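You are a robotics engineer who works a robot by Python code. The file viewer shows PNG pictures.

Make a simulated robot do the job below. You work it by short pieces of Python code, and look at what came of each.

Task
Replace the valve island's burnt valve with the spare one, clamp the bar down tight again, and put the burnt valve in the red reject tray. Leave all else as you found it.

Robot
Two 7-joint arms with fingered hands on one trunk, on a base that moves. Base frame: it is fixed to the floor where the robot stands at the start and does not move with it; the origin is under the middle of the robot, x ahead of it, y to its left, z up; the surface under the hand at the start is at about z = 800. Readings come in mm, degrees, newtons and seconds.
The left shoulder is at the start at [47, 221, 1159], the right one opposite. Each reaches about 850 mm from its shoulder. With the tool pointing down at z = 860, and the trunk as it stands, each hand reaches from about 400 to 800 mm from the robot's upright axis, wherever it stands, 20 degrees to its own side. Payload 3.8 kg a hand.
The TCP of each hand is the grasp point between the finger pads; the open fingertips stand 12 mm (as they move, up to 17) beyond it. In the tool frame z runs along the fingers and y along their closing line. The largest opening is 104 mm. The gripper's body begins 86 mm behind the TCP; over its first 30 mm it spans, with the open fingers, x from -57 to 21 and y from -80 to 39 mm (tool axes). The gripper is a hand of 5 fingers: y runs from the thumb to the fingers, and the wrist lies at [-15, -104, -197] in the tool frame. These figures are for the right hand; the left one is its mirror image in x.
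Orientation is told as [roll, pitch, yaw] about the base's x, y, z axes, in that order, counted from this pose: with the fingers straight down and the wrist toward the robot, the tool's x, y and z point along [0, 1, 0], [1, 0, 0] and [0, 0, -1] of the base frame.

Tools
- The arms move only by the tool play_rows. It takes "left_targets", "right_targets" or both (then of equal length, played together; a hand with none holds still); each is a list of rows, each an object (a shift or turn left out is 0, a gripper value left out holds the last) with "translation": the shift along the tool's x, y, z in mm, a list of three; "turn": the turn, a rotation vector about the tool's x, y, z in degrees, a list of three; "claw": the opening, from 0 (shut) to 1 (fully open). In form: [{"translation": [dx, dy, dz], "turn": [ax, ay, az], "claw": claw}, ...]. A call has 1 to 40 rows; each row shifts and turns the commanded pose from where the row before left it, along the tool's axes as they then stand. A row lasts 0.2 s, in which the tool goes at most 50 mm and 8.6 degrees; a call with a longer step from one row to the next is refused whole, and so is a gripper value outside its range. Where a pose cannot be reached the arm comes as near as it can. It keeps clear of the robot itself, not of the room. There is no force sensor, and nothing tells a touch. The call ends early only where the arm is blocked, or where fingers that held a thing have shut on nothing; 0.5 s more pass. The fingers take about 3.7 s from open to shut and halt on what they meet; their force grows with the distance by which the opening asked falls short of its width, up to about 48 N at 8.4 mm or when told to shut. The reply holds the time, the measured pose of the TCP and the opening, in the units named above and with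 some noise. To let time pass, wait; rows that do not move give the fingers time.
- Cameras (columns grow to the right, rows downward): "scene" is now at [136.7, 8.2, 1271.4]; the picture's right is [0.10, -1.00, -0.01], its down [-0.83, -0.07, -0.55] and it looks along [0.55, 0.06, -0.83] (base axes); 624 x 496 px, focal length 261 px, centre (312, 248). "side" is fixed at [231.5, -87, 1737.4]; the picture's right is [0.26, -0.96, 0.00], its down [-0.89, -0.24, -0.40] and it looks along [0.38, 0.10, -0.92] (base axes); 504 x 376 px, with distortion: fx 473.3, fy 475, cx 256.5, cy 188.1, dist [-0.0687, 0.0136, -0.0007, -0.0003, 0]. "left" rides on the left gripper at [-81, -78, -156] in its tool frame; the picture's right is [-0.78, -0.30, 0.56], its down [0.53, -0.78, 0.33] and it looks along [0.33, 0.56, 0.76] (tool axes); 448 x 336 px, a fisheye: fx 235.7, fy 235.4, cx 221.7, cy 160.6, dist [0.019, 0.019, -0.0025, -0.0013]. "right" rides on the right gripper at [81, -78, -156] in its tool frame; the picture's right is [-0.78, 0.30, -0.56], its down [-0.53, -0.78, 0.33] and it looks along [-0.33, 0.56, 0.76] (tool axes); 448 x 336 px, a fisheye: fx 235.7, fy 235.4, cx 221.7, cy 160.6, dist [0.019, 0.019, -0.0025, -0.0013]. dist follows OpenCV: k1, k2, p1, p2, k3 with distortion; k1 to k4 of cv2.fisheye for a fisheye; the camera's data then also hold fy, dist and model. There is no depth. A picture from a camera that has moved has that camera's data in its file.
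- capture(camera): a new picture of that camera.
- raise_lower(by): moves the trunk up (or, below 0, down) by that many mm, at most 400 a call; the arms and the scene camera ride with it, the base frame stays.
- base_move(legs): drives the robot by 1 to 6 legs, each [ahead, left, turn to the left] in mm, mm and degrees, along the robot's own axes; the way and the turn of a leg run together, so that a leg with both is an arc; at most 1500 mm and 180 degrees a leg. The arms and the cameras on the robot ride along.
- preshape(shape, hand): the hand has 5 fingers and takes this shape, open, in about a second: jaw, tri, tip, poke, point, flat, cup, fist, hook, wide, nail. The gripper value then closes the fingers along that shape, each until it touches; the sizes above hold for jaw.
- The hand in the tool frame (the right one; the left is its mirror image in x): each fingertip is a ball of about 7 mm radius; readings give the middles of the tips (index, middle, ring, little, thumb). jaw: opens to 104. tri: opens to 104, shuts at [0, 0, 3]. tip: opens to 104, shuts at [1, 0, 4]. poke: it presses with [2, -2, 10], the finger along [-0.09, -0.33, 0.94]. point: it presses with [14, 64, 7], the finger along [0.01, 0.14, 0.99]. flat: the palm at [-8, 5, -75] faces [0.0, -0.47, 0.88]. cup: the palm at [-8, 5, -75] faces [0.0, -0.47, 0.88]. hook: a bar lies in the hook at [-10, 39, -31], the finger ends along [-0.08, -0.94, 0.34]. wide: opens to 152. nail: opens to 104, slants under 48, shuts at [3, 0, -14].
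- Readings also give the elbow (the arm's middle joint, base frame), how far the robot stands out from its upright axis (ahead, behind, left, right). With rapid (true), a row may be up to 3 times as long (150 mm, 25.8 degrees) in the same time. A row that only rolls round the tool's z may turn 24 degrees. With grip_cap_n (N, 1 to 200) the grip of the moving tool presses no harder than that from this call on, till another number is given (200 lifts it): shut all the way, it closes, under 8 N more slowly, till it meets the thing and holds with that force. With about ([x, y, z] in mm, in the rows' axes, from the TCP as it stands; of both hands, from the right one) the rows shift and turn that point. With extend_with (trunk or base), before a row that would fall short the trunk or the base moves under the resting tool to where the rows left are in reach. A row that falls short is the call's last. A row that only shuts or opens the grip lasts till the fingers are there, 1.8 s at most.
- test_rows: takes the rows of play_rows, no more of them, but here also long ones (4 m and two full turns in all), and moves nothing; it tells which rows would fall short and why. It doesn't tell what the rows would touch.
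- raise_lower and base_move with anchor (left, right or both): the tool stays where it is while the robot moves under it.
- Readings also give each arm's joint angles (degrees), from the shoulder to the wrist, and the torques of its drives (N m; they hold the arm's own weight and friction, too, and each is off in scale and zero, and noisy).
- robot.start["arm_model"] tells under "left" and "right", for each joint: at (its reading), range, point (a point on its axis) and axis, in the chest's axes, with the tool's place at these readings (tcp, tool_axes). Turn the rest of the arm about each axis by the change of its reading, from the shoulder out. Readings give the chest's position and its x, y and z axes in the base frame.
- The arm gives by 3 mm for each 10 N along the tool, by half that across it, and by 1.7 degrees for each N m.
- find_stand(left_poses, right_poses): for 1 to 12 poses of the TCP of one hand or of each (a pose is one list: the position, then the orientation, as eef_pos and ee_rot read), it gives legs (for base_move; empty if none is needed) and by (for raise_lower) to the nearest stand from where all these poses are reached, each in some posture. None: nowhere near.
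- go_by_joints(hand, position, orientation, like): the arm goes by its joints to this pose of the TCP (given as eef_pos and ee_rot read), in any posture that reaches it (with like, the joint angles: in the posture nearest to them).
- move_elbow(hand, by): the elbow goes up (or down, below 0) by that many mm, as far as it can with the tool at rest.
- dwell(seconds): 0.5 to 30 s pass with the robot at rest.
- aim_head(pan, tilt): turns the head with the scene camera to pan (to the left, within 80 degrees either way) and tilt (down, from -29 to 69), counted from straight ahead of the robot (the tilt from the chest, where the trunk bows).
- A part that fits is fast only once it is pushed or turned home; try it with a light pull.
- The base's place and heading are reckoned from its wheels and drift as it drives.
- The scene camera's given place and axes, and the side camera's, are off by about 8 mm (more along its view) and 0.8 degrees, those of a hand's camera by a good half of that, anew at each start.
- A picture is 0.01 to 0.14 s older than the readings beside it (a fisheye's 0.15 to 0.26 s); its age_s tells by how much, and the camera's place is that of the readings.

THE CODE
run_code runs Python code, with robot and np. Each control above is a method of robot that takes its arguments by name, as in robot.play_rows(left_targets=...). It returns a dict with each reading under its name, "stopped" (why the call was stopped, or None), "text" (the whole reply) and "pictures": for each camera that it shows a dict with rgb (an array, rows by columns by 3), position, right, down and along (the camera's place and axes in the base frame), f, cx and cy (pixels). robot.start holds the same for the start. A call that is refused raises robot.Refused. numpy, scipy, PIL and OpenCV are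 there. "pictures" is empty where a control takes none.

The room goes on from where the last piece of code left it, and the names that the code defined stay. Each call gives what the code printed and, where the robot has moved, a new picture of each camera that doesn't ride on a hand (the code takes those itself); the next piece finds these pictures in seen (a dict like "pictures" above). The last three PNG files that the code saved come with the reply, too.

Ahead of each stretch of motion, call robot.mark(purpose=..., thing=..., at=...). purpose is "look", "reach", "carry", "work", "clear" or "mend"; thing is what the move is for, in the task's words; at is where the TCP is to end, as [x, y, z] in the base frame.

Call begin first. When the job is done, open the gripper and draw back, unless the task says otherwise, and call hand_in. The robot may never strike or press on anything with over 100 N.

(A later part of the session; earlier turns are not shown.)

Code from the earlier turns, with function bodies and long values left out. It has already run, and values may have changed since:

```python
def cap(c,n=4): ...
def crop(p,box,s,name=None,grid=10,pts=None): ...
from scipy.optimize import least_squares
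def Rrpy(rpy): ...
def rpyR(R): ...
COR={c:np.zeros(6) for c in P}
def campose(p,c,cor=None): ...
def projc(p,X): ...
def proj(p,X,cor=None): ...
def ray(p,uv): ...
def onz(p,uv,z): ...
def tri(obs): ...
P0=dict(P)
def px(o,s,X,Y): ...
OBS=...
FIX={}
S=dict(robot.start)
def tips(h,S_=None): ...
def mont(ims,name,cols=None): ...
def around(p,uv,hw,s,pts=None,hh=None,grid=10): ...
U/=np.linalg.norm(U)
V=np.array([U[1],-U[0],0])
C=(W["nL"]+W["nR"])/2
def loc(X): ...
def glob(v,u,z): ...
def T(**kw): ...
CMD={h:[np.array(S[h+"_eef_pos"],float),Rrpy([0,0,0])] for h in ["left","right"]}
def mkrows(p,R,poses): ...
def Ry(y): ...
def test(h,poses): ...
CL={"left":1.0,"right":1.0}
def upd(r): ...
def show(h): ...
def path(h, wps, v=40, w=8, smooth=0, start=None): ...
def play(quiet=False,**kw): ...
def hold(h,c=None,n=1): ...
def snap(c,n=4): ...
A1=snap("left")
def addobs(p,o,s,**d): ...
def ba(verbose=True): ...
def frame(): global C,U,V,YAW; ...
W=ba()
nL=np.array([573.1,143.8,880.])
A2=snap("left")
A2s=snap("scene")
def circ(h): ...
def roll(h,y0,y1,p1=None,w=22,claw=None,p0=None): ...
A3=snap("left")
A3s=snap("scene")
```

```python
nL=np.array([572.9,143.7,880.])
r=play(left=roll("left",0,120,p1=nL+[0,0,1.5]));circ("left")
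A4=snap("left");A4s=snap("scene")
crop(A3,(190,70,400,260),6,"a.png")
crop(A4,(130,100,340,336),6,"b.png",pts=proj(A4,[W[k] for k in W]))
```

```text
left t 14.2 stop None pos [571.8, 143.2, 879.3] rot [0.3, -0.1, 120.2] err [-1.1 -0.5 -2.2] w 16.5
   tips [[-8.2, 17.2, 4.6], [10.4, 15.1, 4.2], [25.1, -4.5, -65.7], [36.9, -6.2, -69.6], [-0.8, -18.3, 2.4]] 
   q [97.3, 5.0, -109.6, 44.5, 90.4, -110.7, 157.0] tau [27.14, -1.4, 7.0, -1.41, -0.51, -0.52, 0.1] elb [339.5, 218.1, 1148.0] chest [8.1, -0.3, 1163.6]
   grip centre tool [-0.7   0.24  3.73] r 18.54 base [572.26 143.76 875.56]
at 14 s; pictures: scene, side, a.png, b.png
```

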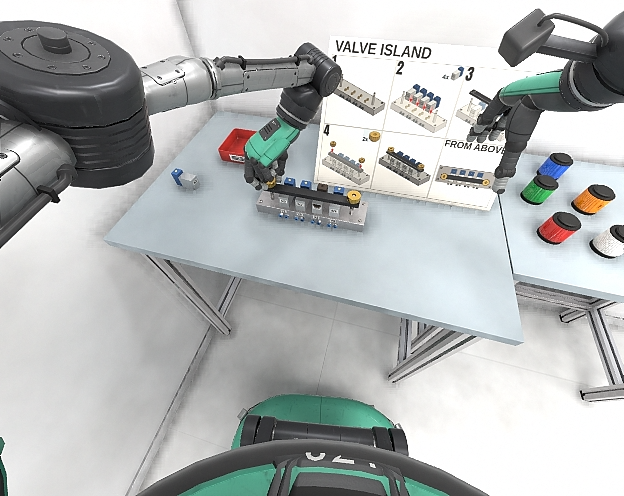

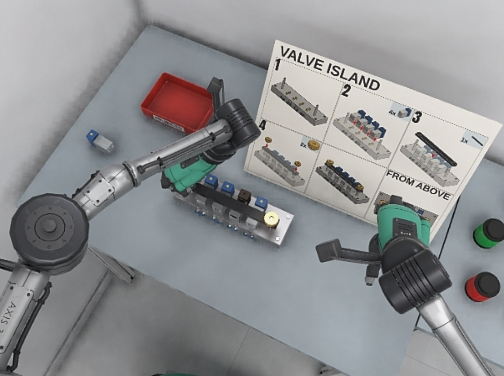

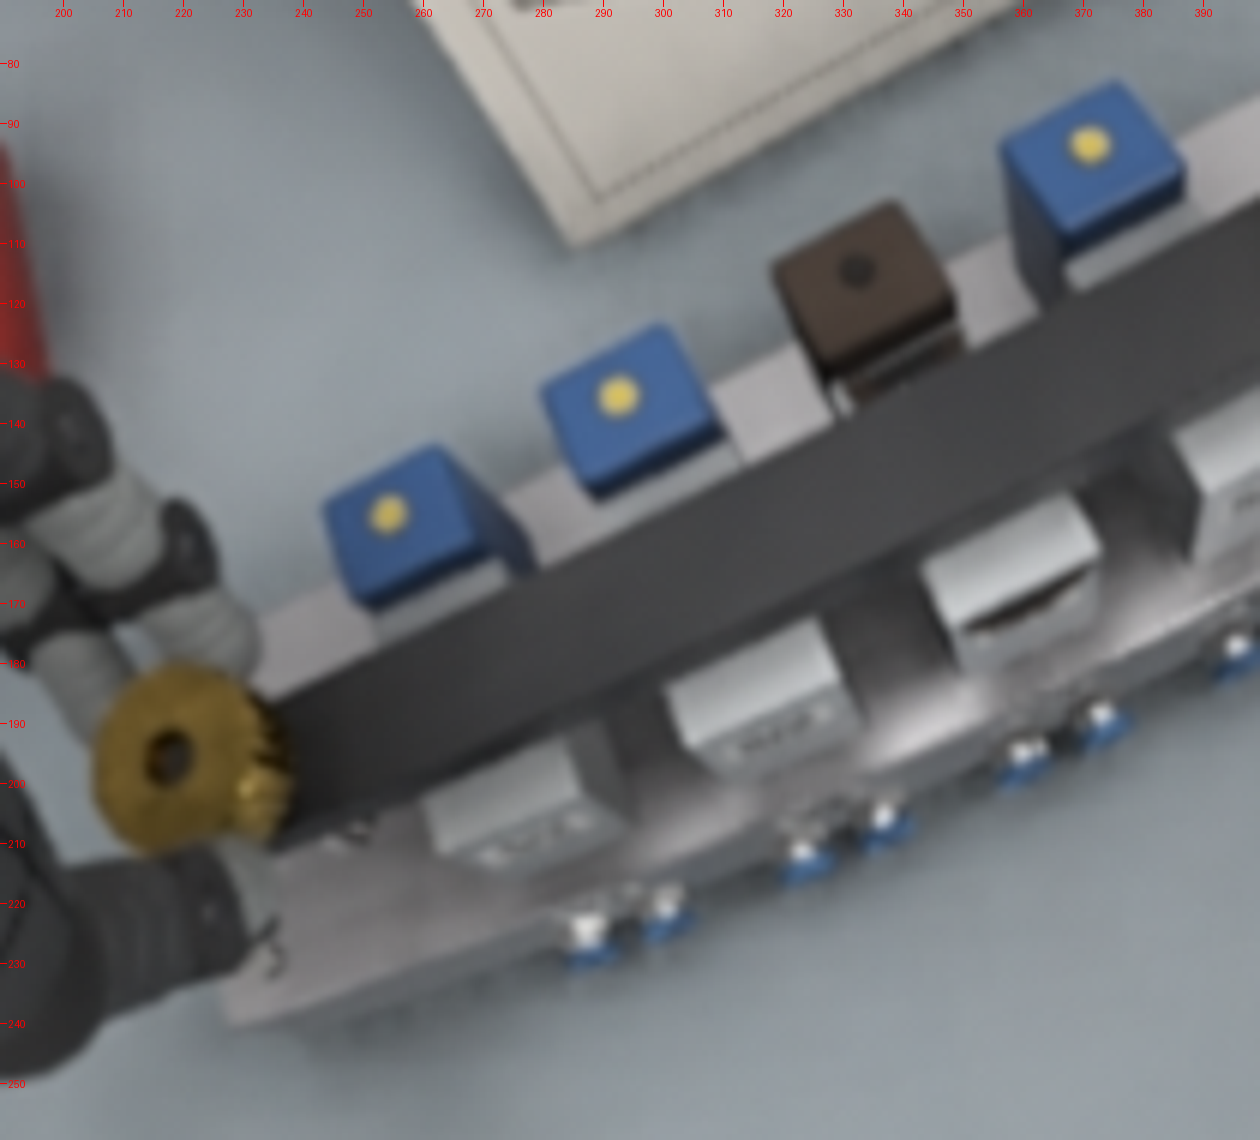

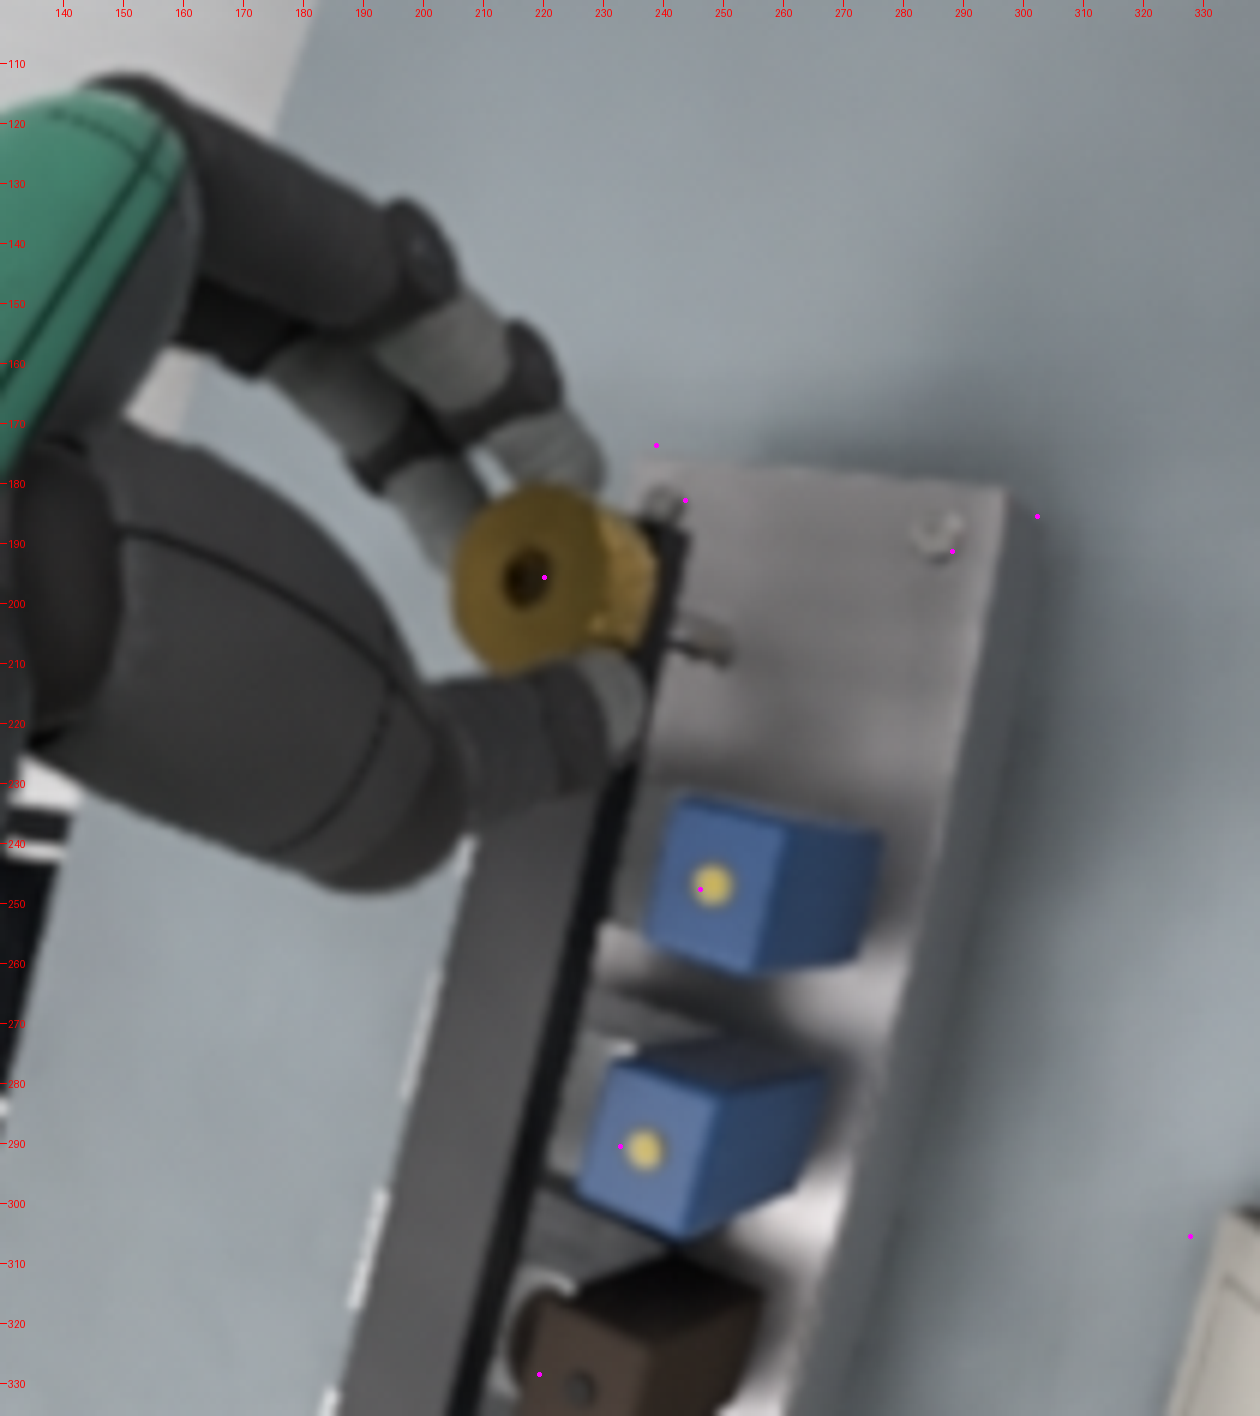

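```python
A4b=snap("left")
print(A4b["age_s"],A4b["position"],A4["position"],np.abs(A4b["rgb"].astype(float)-A4["rgb"]).mean())
mont([crop(A4b,(170,150,340,336),4,pts=proj(A4b,[W[k] for k in W])),crop(A2,(140,110,310,296),4,pts=proj(A2,[W[k] for k in W]))],"a.png")
for p in [P0["left"],A1,A2,A3,A4,A4b]:
    s=p.get("S",robot.start);R=Rrpy(s["left_ee_rot"]);print(R.T@(p["position"]-s["left_eef_pos"]),R.T@p["right"]*100,R.T@p["along"]*100)
```

```text
0.226 [ 680.7  116.6 1035.3] [ 680.7  116.6 1035.3] 4.252962903911564
[ -81.9  -77.6 -154.8] [-77.64 -29.55  55.66] [33.57 55.38 76.2 ]
[ -80.99  -77.06 -155.42] [-77.49 -29.81  55.74] [33.39 55.57 76.14]
[ -81.29  -77.18 -156.58] [-77.66 -29.44  55.71] [33.6  55.46 76.13]
[ -82.51  -78.01 -157.92] [-77.39 -29.74  55.93] [33.58 55.6  76.04]
[ -79.92  -77.5  -156.56] [-77.66 -29.76  55.52] [33.33 55.4  76.29]
[ -79.92  -77.5  -156.56] [-77.66 -29.76  55.52] [33.33 55.4  76.29]
at 14 s; pictures: a.png
```

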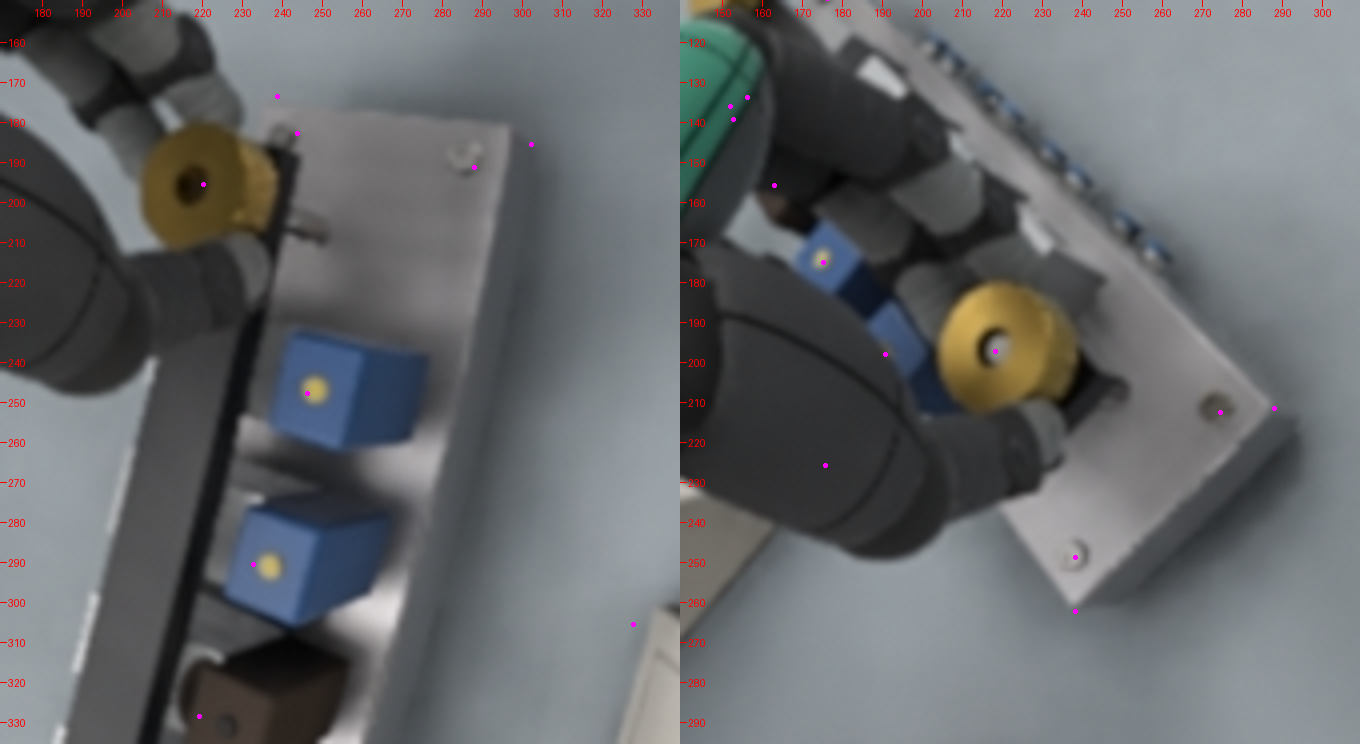

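```python
mont([crop(P0["right"],(150,0,200,40),14),crop(P0["scene"],(330,68,390,116),12),crop(P0["side"],(270,72,335,128),11),crop(P0["right"],(195,20,255,100),8)],"a.png",2)
crop(A3,(0,0,448,336),3,"b.png",grid=20)
mont([crop(P0["scene"],(254,165,290,205),16),crop(A4s,(254,165,290,205),16)],"c.png")
```

```text
at 14 s; pictures: a.png, b.png, c.png
```

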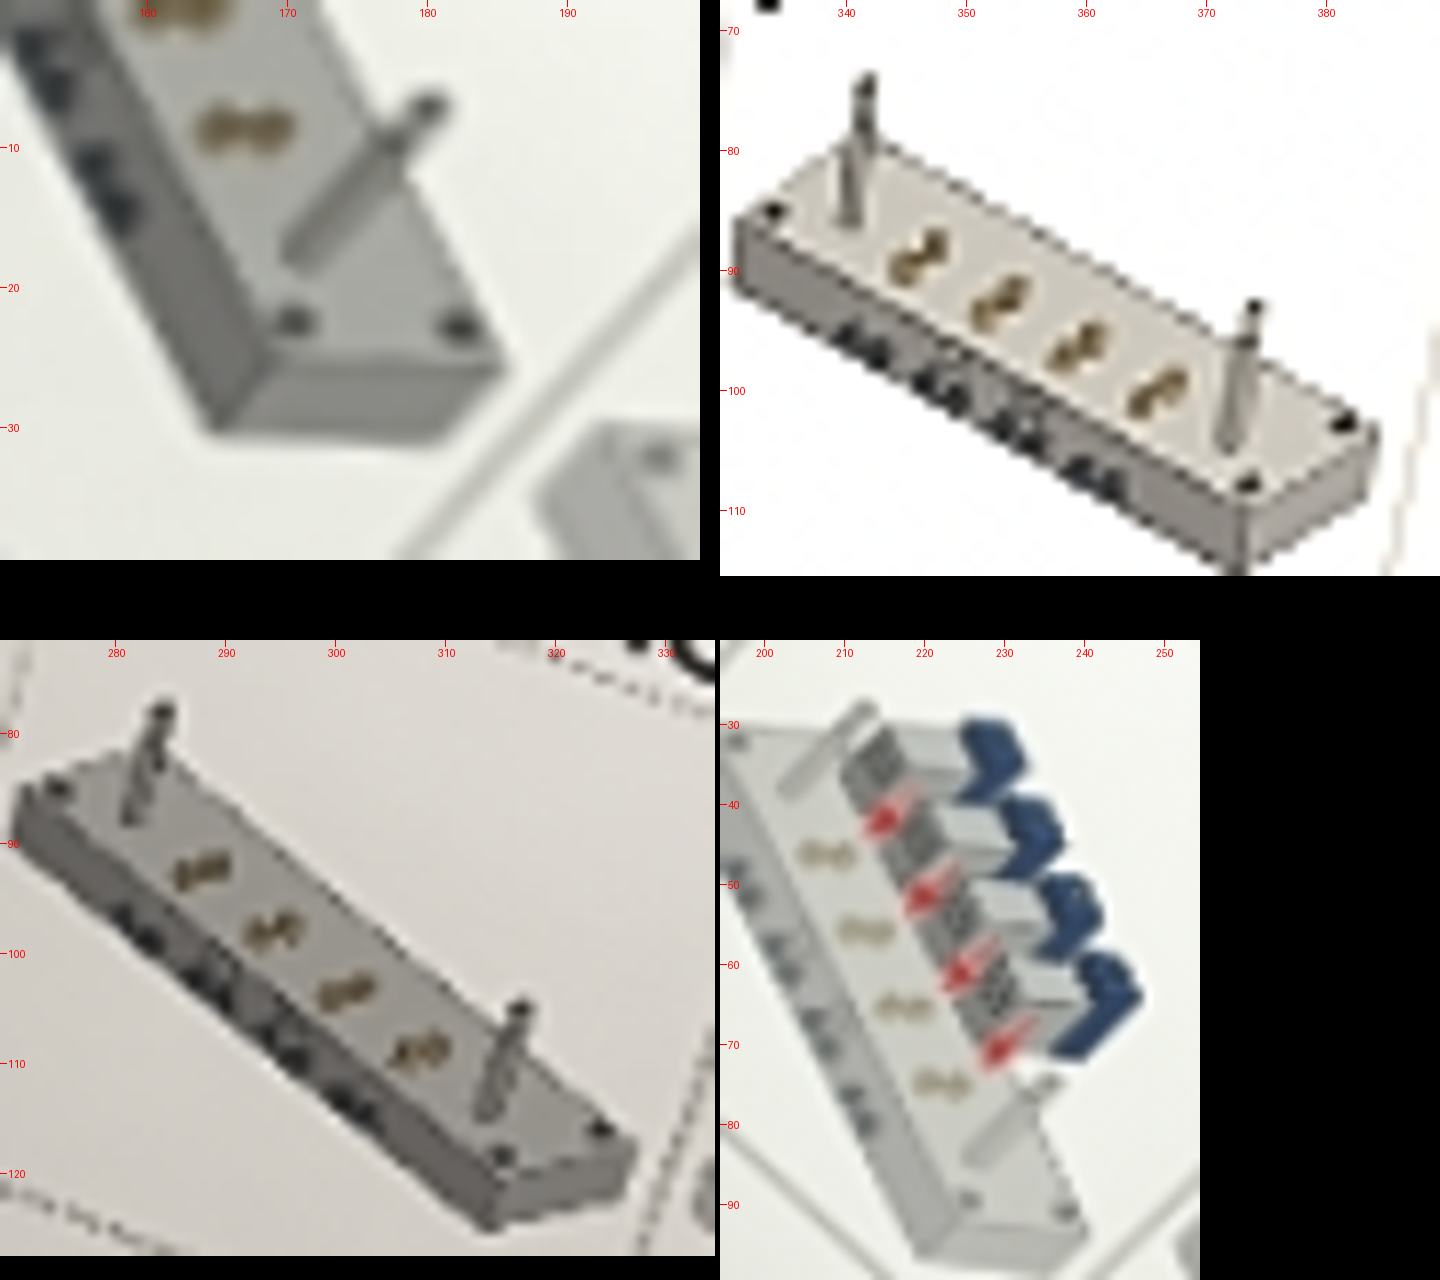

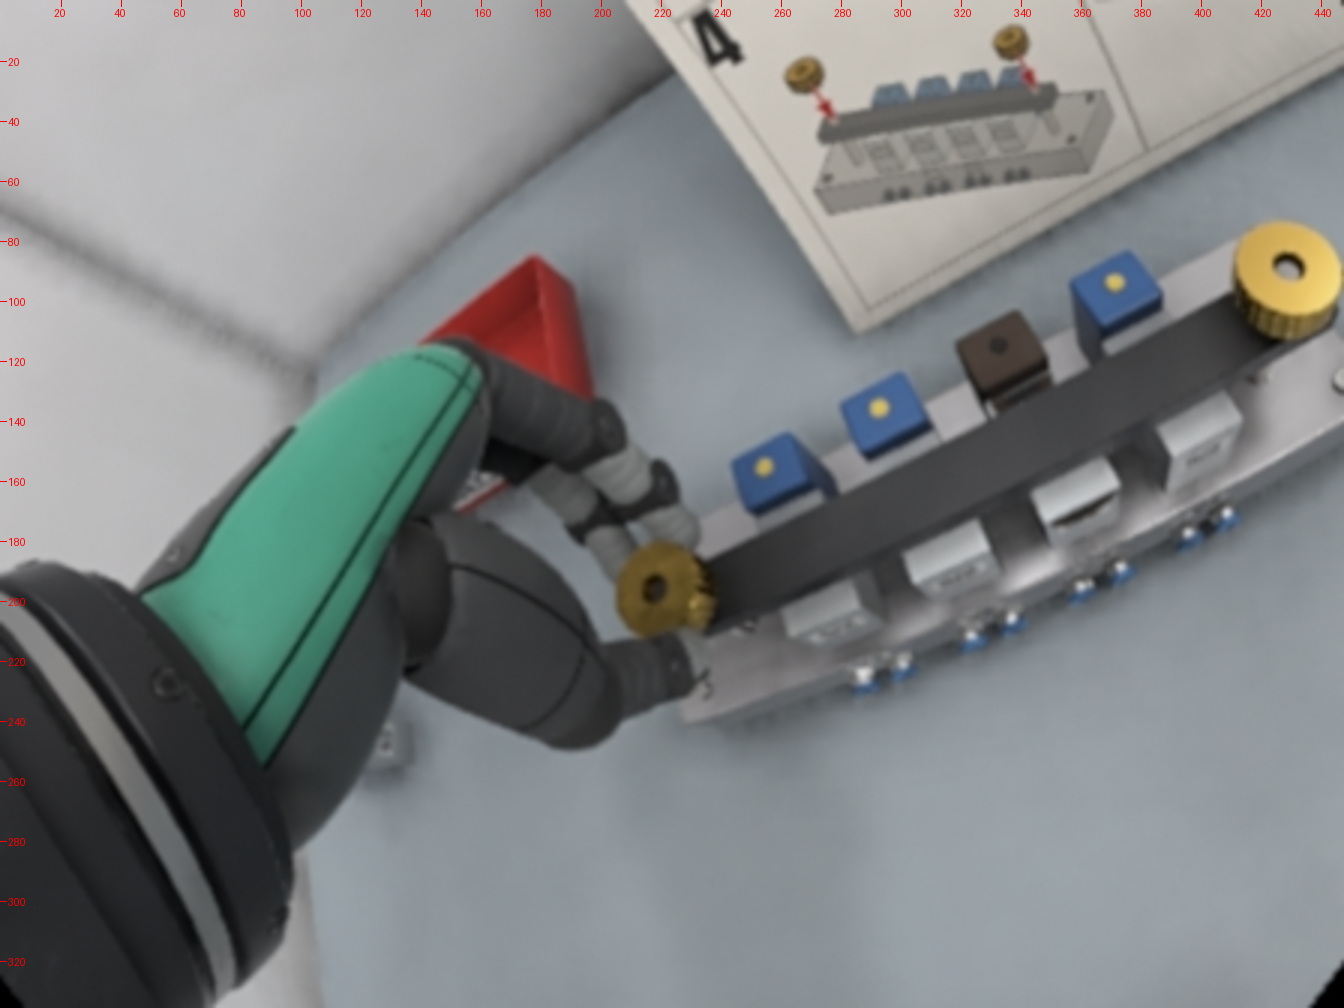

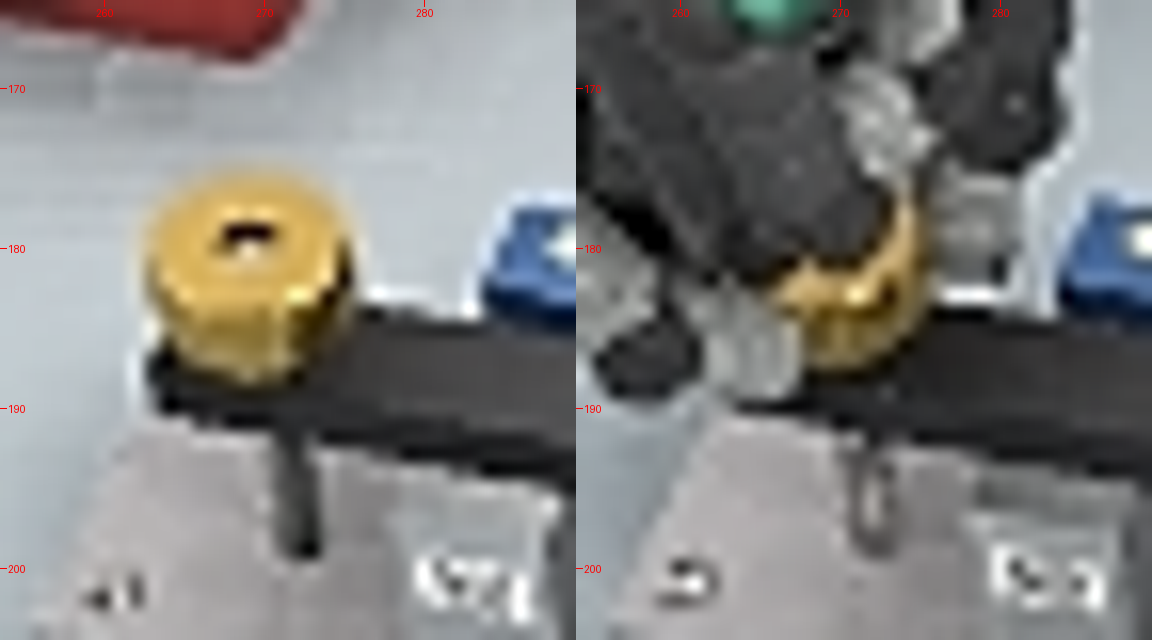

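```python
robot.mark(purpose="work",thing="unscrew the left thumb nut",at=(nL+[0,0,1.5]).tolist())
p=CMD["left"][0]
r=play(left=hold("left",.33)+roll("left",120,-120,claw=.33)+[(p,Ry(-120),.12)]*2,grip_cap_n=20);circ("left")
A5=snap("left");A5s=snap("scene")
mont([crop(A2,(190,165,260,230),10),crop(A5,(190,165,260,230),10),crop(A2s,(254,165,290,200),18),crop(A5s,(254,165,290,200),18)],"a.png",2)
print(proj(A2,W["nL"]),proj(A5,W["nL"]),proj(A5,W["nL"]+[0,0,1]))
```

```text
left t 19.7 stop None pos [572.5, 145.6, 880.9] rot [0.0, -0.1, -119.9] err [-0.4  1.9 -0.6] w 21.7
   tips [[-9.1, 16.6, 2.8], [8.8, 17.1, 2.7], [24.9, -6.6, -63.8], [35.3, -6.8, -69.5], [-0.3, -18.0, 2.0]] 
   q [89.6, 24.3, -90.1, 44.8, 123.8, -89.6, -101.8] tau [25.05, -2.27, 8.49, 1.93, 1.82, -0.17, 0.09] elb [322.5, 316.3, 1122.7] chest [7.5, -0.4, 1164.4]
   grip centre tool [0.3  0.57 2.5 ] r 18.58 base [572.48 144.95 878.4 ]
[[218.33 197.5 ]] [[217.69 197.8 ]] [[217.01 197.55]]
at 20 s; pictures: scene, side, a.png
```

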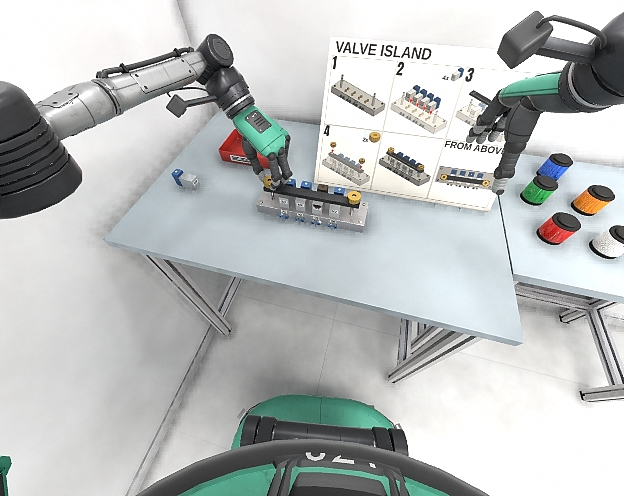

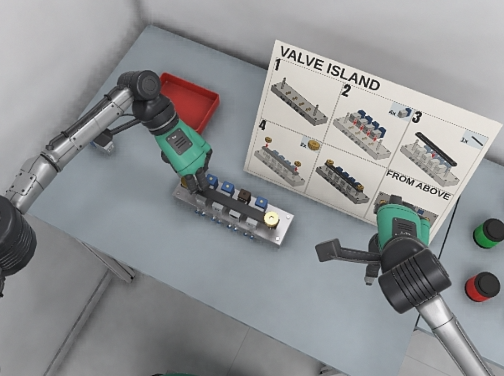

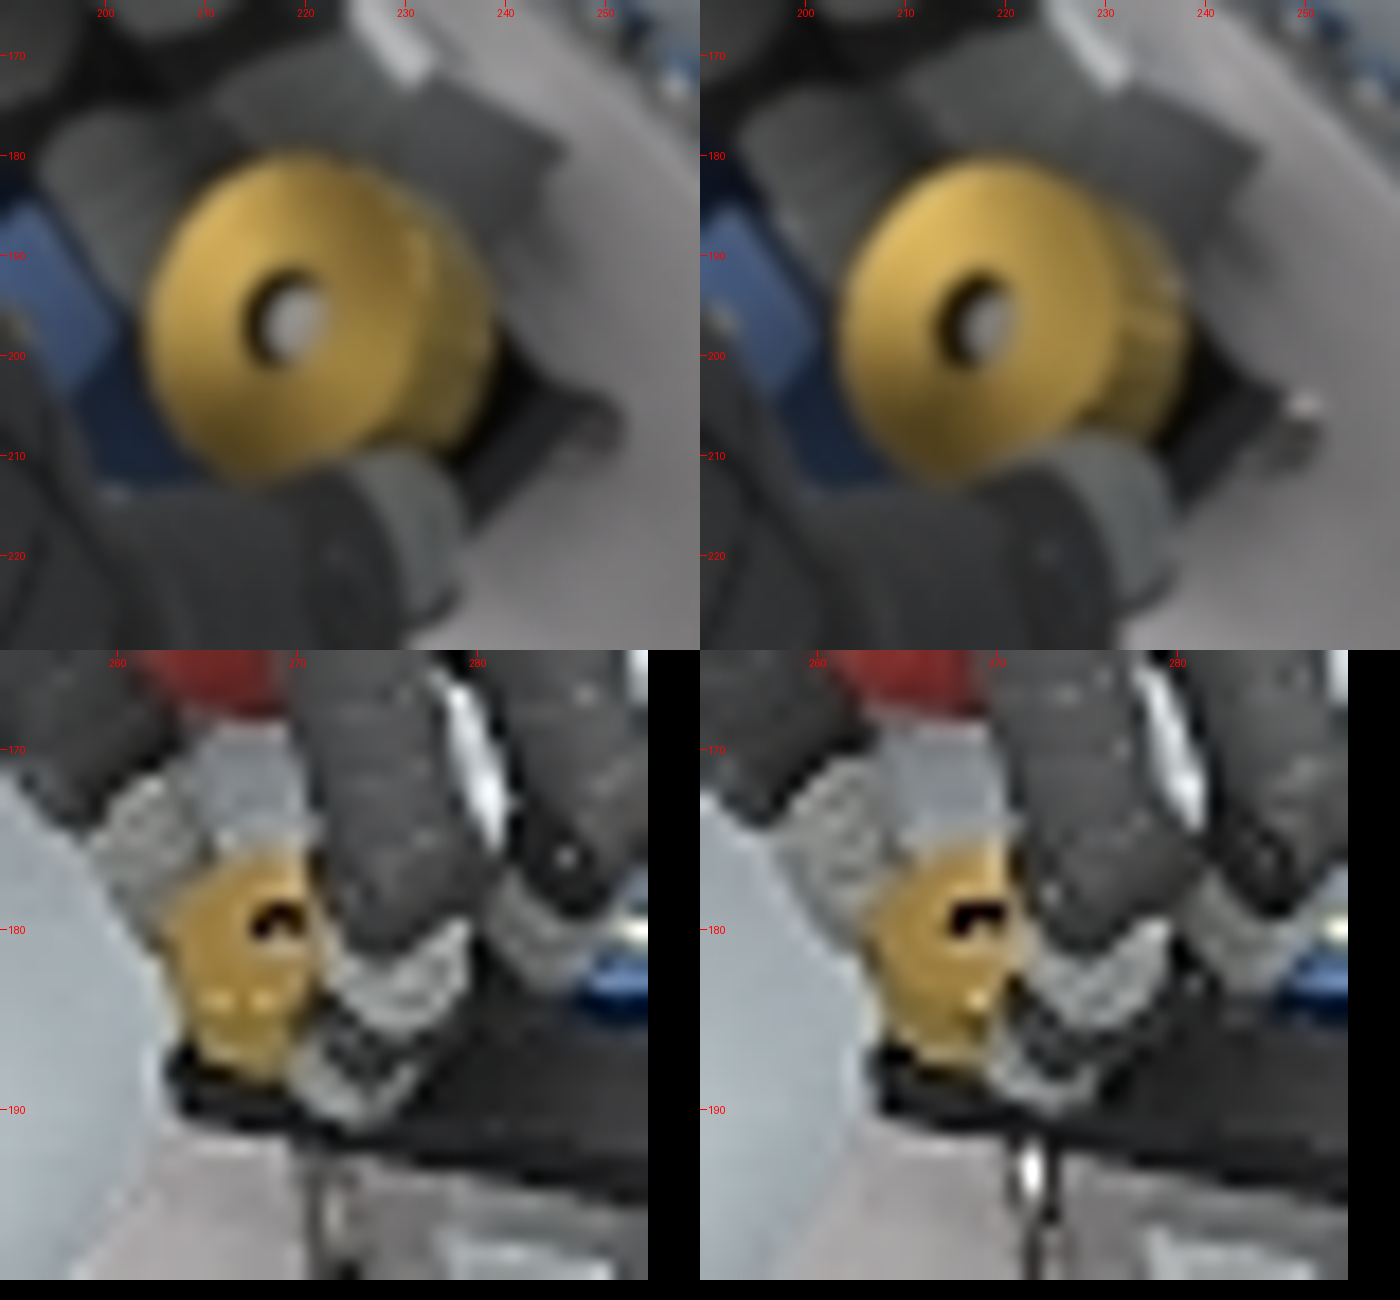

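```python
r=play(left=roll("left",-120,120,p1=nL+[0,0,5])+[(nL+[0,0,5],Ry(120),.12)]);circ("left")
A6=snap("left");A6s=snap("scene")
mont([crop(A4,(190,165,290,265),7),crop(A6,(190,165,290,265),7,pts=proj(A6,[W[k] for k in W])),crop(A4s,(254,165,290,200),18),crop(A6s,(254,165,290,200),18)],"a.png",2)
```

```text
left t 22.7 stop None pos [573.0, 143.6, 883.3] rot [-0.4, 0.0, 119.8] err [ 0.1 -0.1 -1.7] w 18.6
   tips [[-8.9, 17.2, 3.9], [9.8, 17.7, 2.7], [25.4, -4.8, -66.0], [37.1, -4.7, -71.0], [-2.5, -17.7, 3.3]] 
   q [93.3, 6.6, -98.9, 45.5, 79.5, -114.8, 157.0] tau [27.35, 0.53, 7.1, -0.13, -0.44, -1.59, 0.15] elb [341.0, 224.4, 1131.6] chest [6.9, -1.0, 1162.5]
   grip centre tool [0.89 0.96 3.3 ] r 18.96 base [571.77 144.   879.99]
at 23 s; pictures: scene, side, a.png
```

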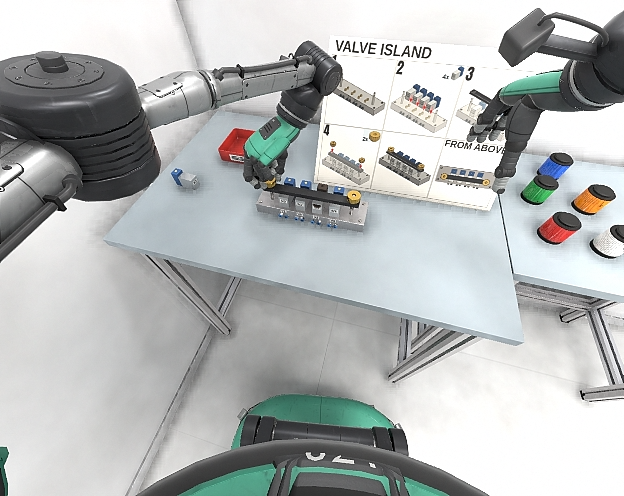

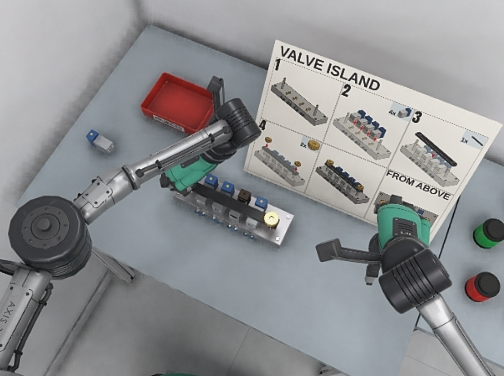

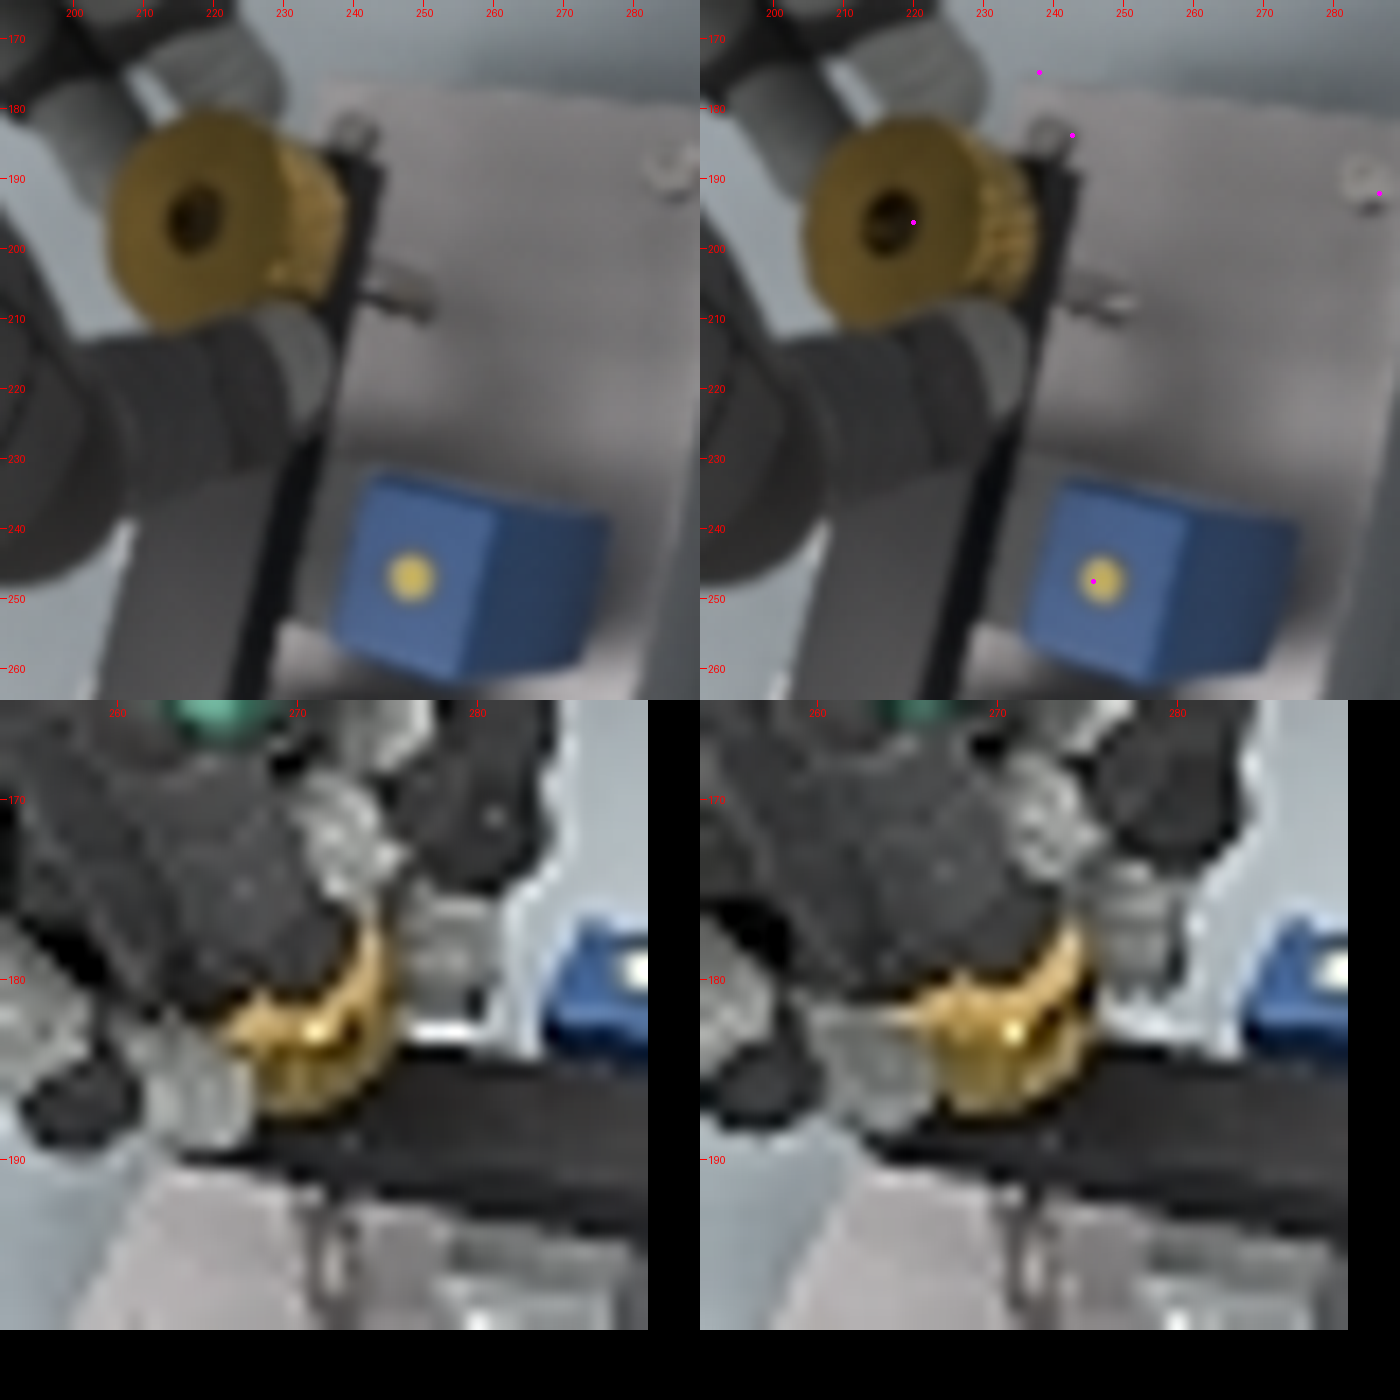

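```python
def stroke(h,n,ya,yb,z0,z1,cap_=20,pull=0,op=.33,cl=.12):
    # open, wind back from yb to ya, grip, turn to yb
    a=n+[0,0,z0];b=n+[0,0,z1]
    rows=hold(h,op)+roll(h,yb,ya,p1=a,claw=op)+[(a,Ry(ya),cl)]*2+roll(h,ya,yb,p0=a,p1=b,claw=cl)
    rows+=[(b+[0,0,pull],Ry(yb),cl)]*(2 if pull else 1)
    r=play(**{h:rows},grip_cap_n=cap_);circ(h);return r
robot.mark(purpose="work",thing="unscrew the left thumb nut",at=(nL+[0,0,5]).tolist())
r=stroke("left",nL,-120,120,1,2,pull=3)
A7=snap("left");A7s=snap("scene")
mont([crop(A6,(190,165,290,265),7),crop(A7,(190,165,290,265),7,pts=proj(A7,[W[k] for k in W])),crop(A6s,(254,165,290,200),18),crop(A7s,(254,165,290,200),18)],"a.png",2)
```

```text
left t 31.0 stop None pos [573.5, 144.7, 881.8] rot [0.0, 0.1, 120.0] err [ 0.6  1.  -3.2] w 19.0
   tips [[-8.3, 15.5, 3.4], [9.6, 17.0, 3.2], [25.5, -4.8, -65.8], [37.1, -6.1, -70.1], [1.0, -18.6, 3.2]] 
   q [91.9, 6.3, -96.2, 44.4, 76.8, -115.6, 156.1] tau [31.7, -0.66, 8.24, 0.35, -0.89, -1.8, 0.19] elb [340.9, 224.1, 1127.9] chest [8.1, 0.8, 1164.5]
   grip centre tool [ 2.01 -0.01  3.27] r 18.62 base [571.76 143.68 878.53]
at 31 s; pictures: scene, side, a.png
```

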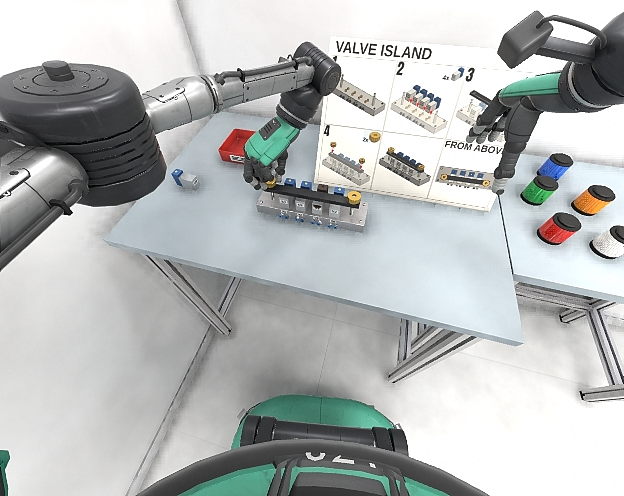

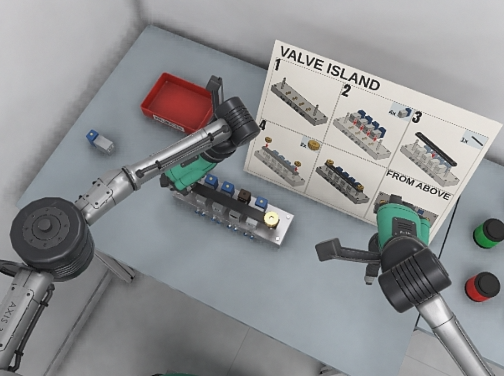

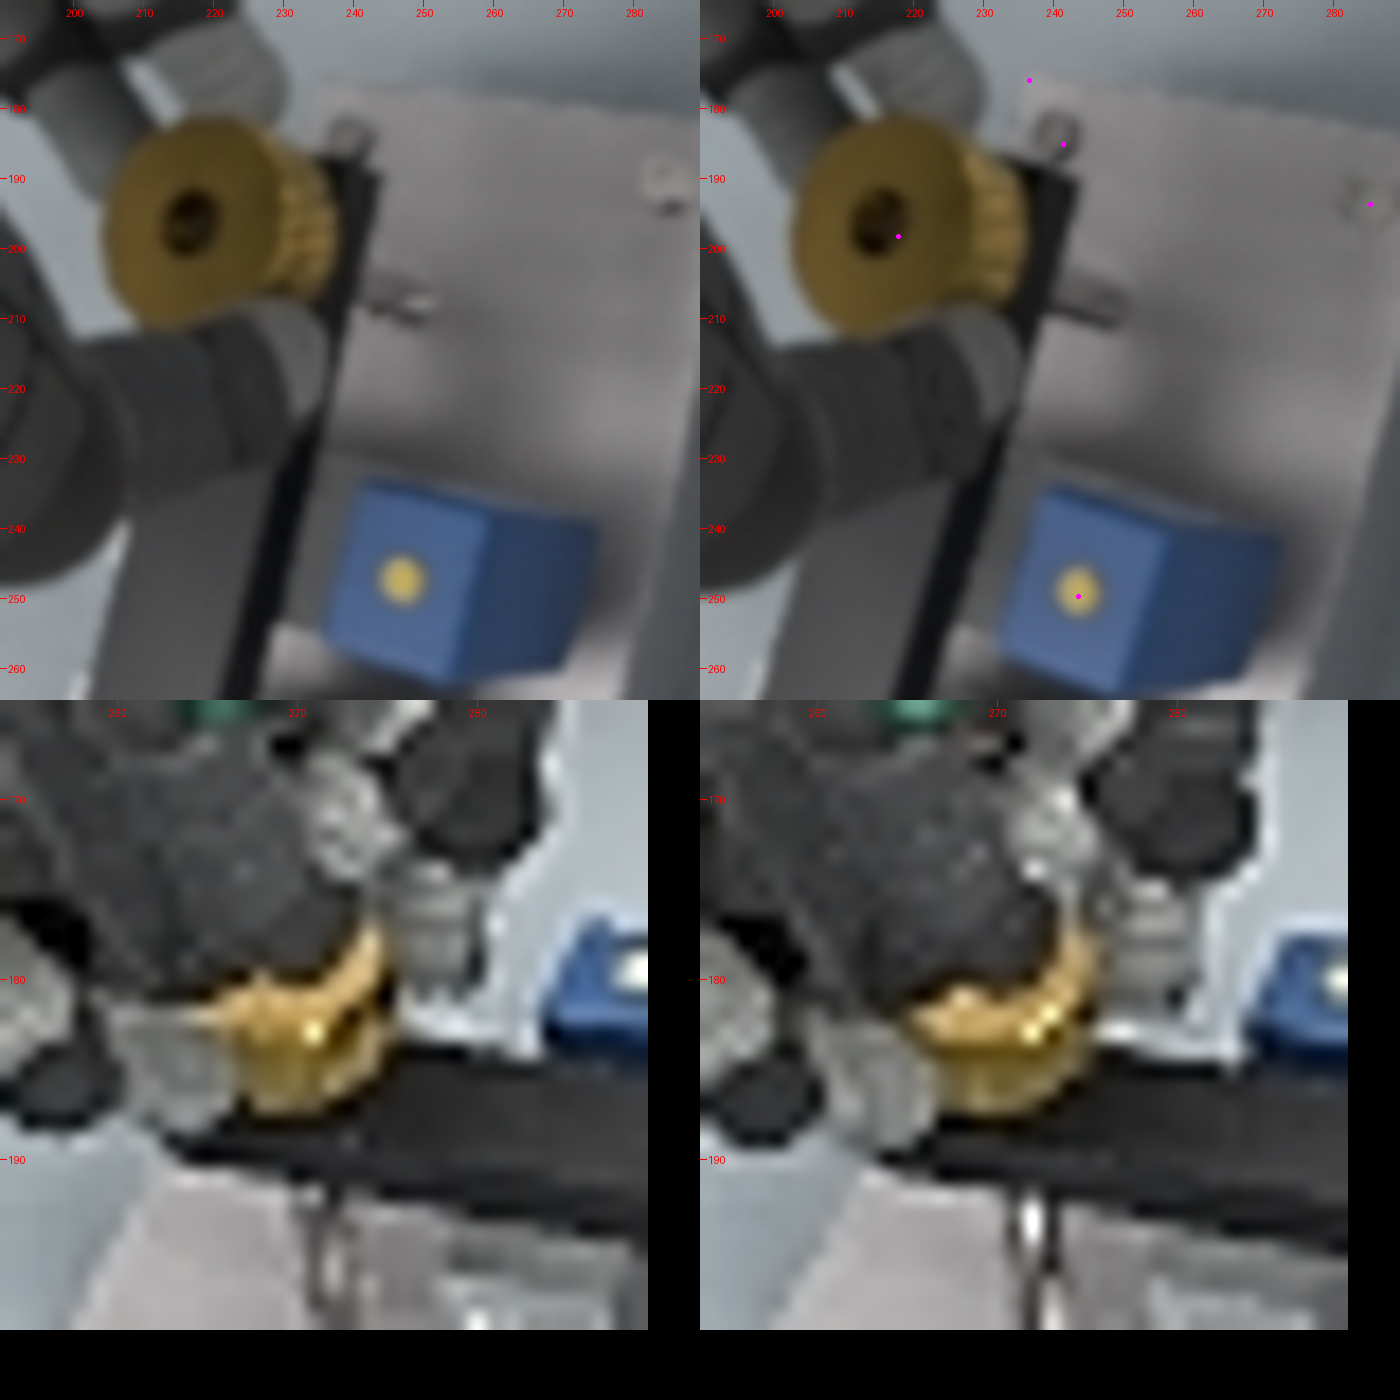

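```python
nL=np.array([572.6,143.8,880.])
r=stroke("left",nL,-120,120,2,3,pull=3)
A8=snap("left");A8s=snap("scene")
mont([crop(A7,(190,165,290,265),7),crop(A8,(190,165,290,265),7,pts=proj(A8,[W[k] for k in W]))],"a.png",2)
```

```text
left t 39.2 stop None pos [573.6, 143.3, 882.1] rot [-0.1, -0.2, 119.8] err [ 1.  -0.5 -3.9] w 18.0
   tips [[-9.1, 16.6, 4.0], [8.0, 16.3, 3.2], [25.0, -2.9, -65.4], [37.3, -4.8, -70.4], [0.3, -17.7, 2.8]] 
   q [92.5, 6.2, -97.5, 44.5, 77.8, -115.2, 156.1] tau [31.36, 0.74, 7.35, -0.55, -1.44, -0.69, 0.21] elb [338.1, 220.4, 1130.2] chest [8.1, -0.7, 1163.2]
   grip centre tool [-0.83  0.43  3.33] r 18.16 base [574.11 144.1  878.77]
at 39 s; pictures: scene, side, a.png
```

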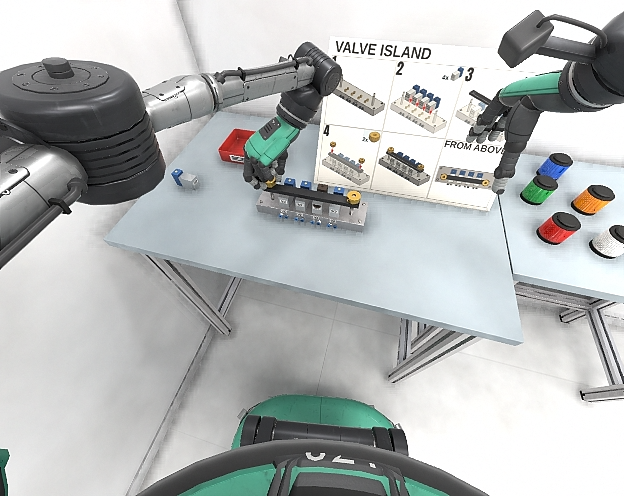

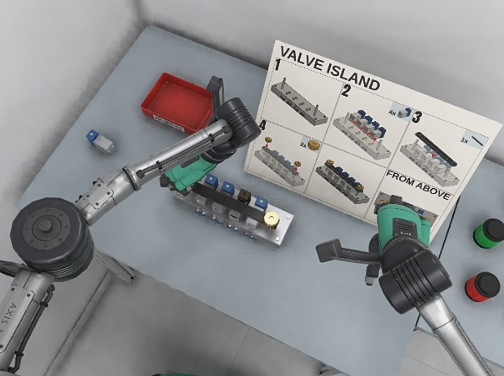

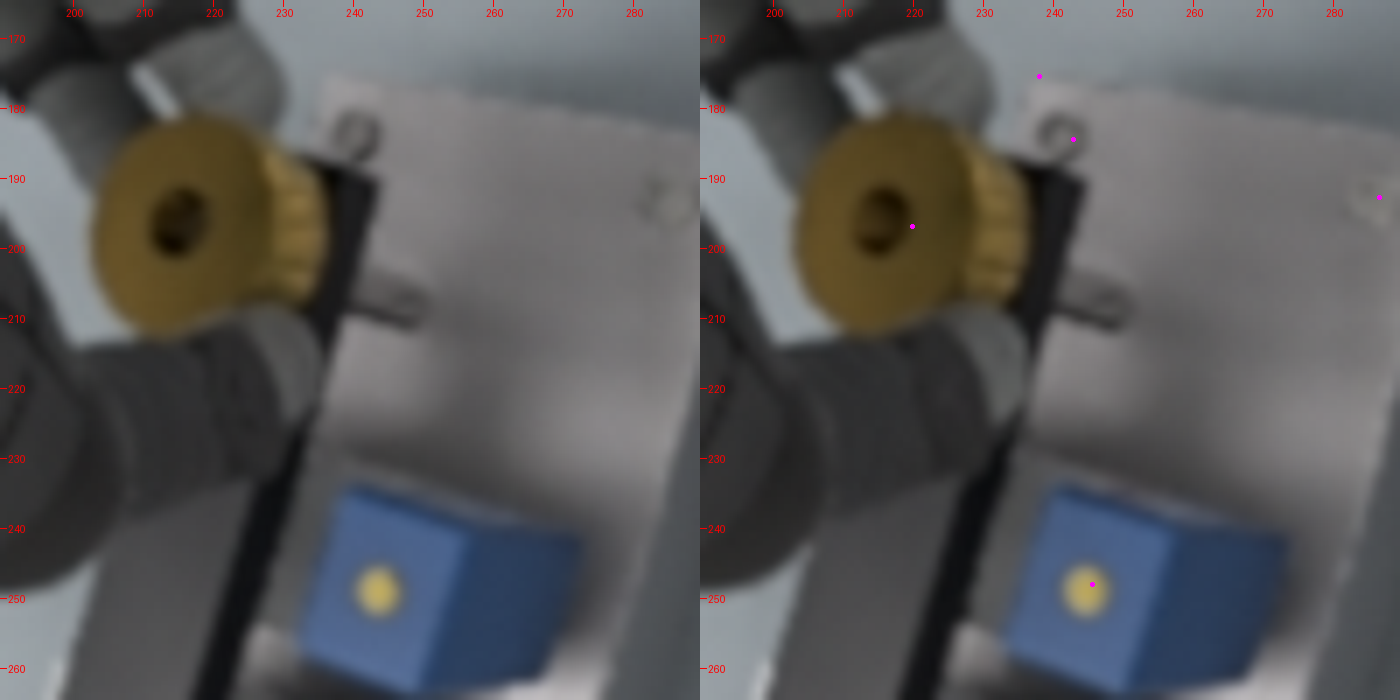

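```python
r=stroke("left",nL,-120,120,3,4,pull=3.5)
A9=snap("left");A9s=snap("scene")
mont([crop(A8,(190,165,290,265),7),crop(A9,(190,165,290,265),7,pts=proj(A9,[W[k] for k in W]))],"a.png",2)
```

```text
left t 47.3 stop None pos [572.6, 144.9, 883.5] rot [-0.2, -0.2, 120.1] err [ 0.   1.1 -4. ] w 18.4
   tips [[-9.1, 16.6, 4.0], [7.5, 16.6, 4.9], [25.5, -4.9, -64.7], [36.6, -6.3, -69.9], [0.3, -17.7, 2.8]] 
   q [92.4, 6.2, -97.2, 44.5, 77.6, -115.6, 156.3] tau [31.77, -0.96, 8.6, 0.31, -0.94, -1.06, 0.2] elb [339.0, 223.4, 1129.2] chest [7.9, 0.0, 1165.2]
   grip centre tool [-0.8   0.44  3.9 ] r 18.17 base [573.08 145.7  879.6 ]
at 47 s; pictures: scene, side, a.png
```

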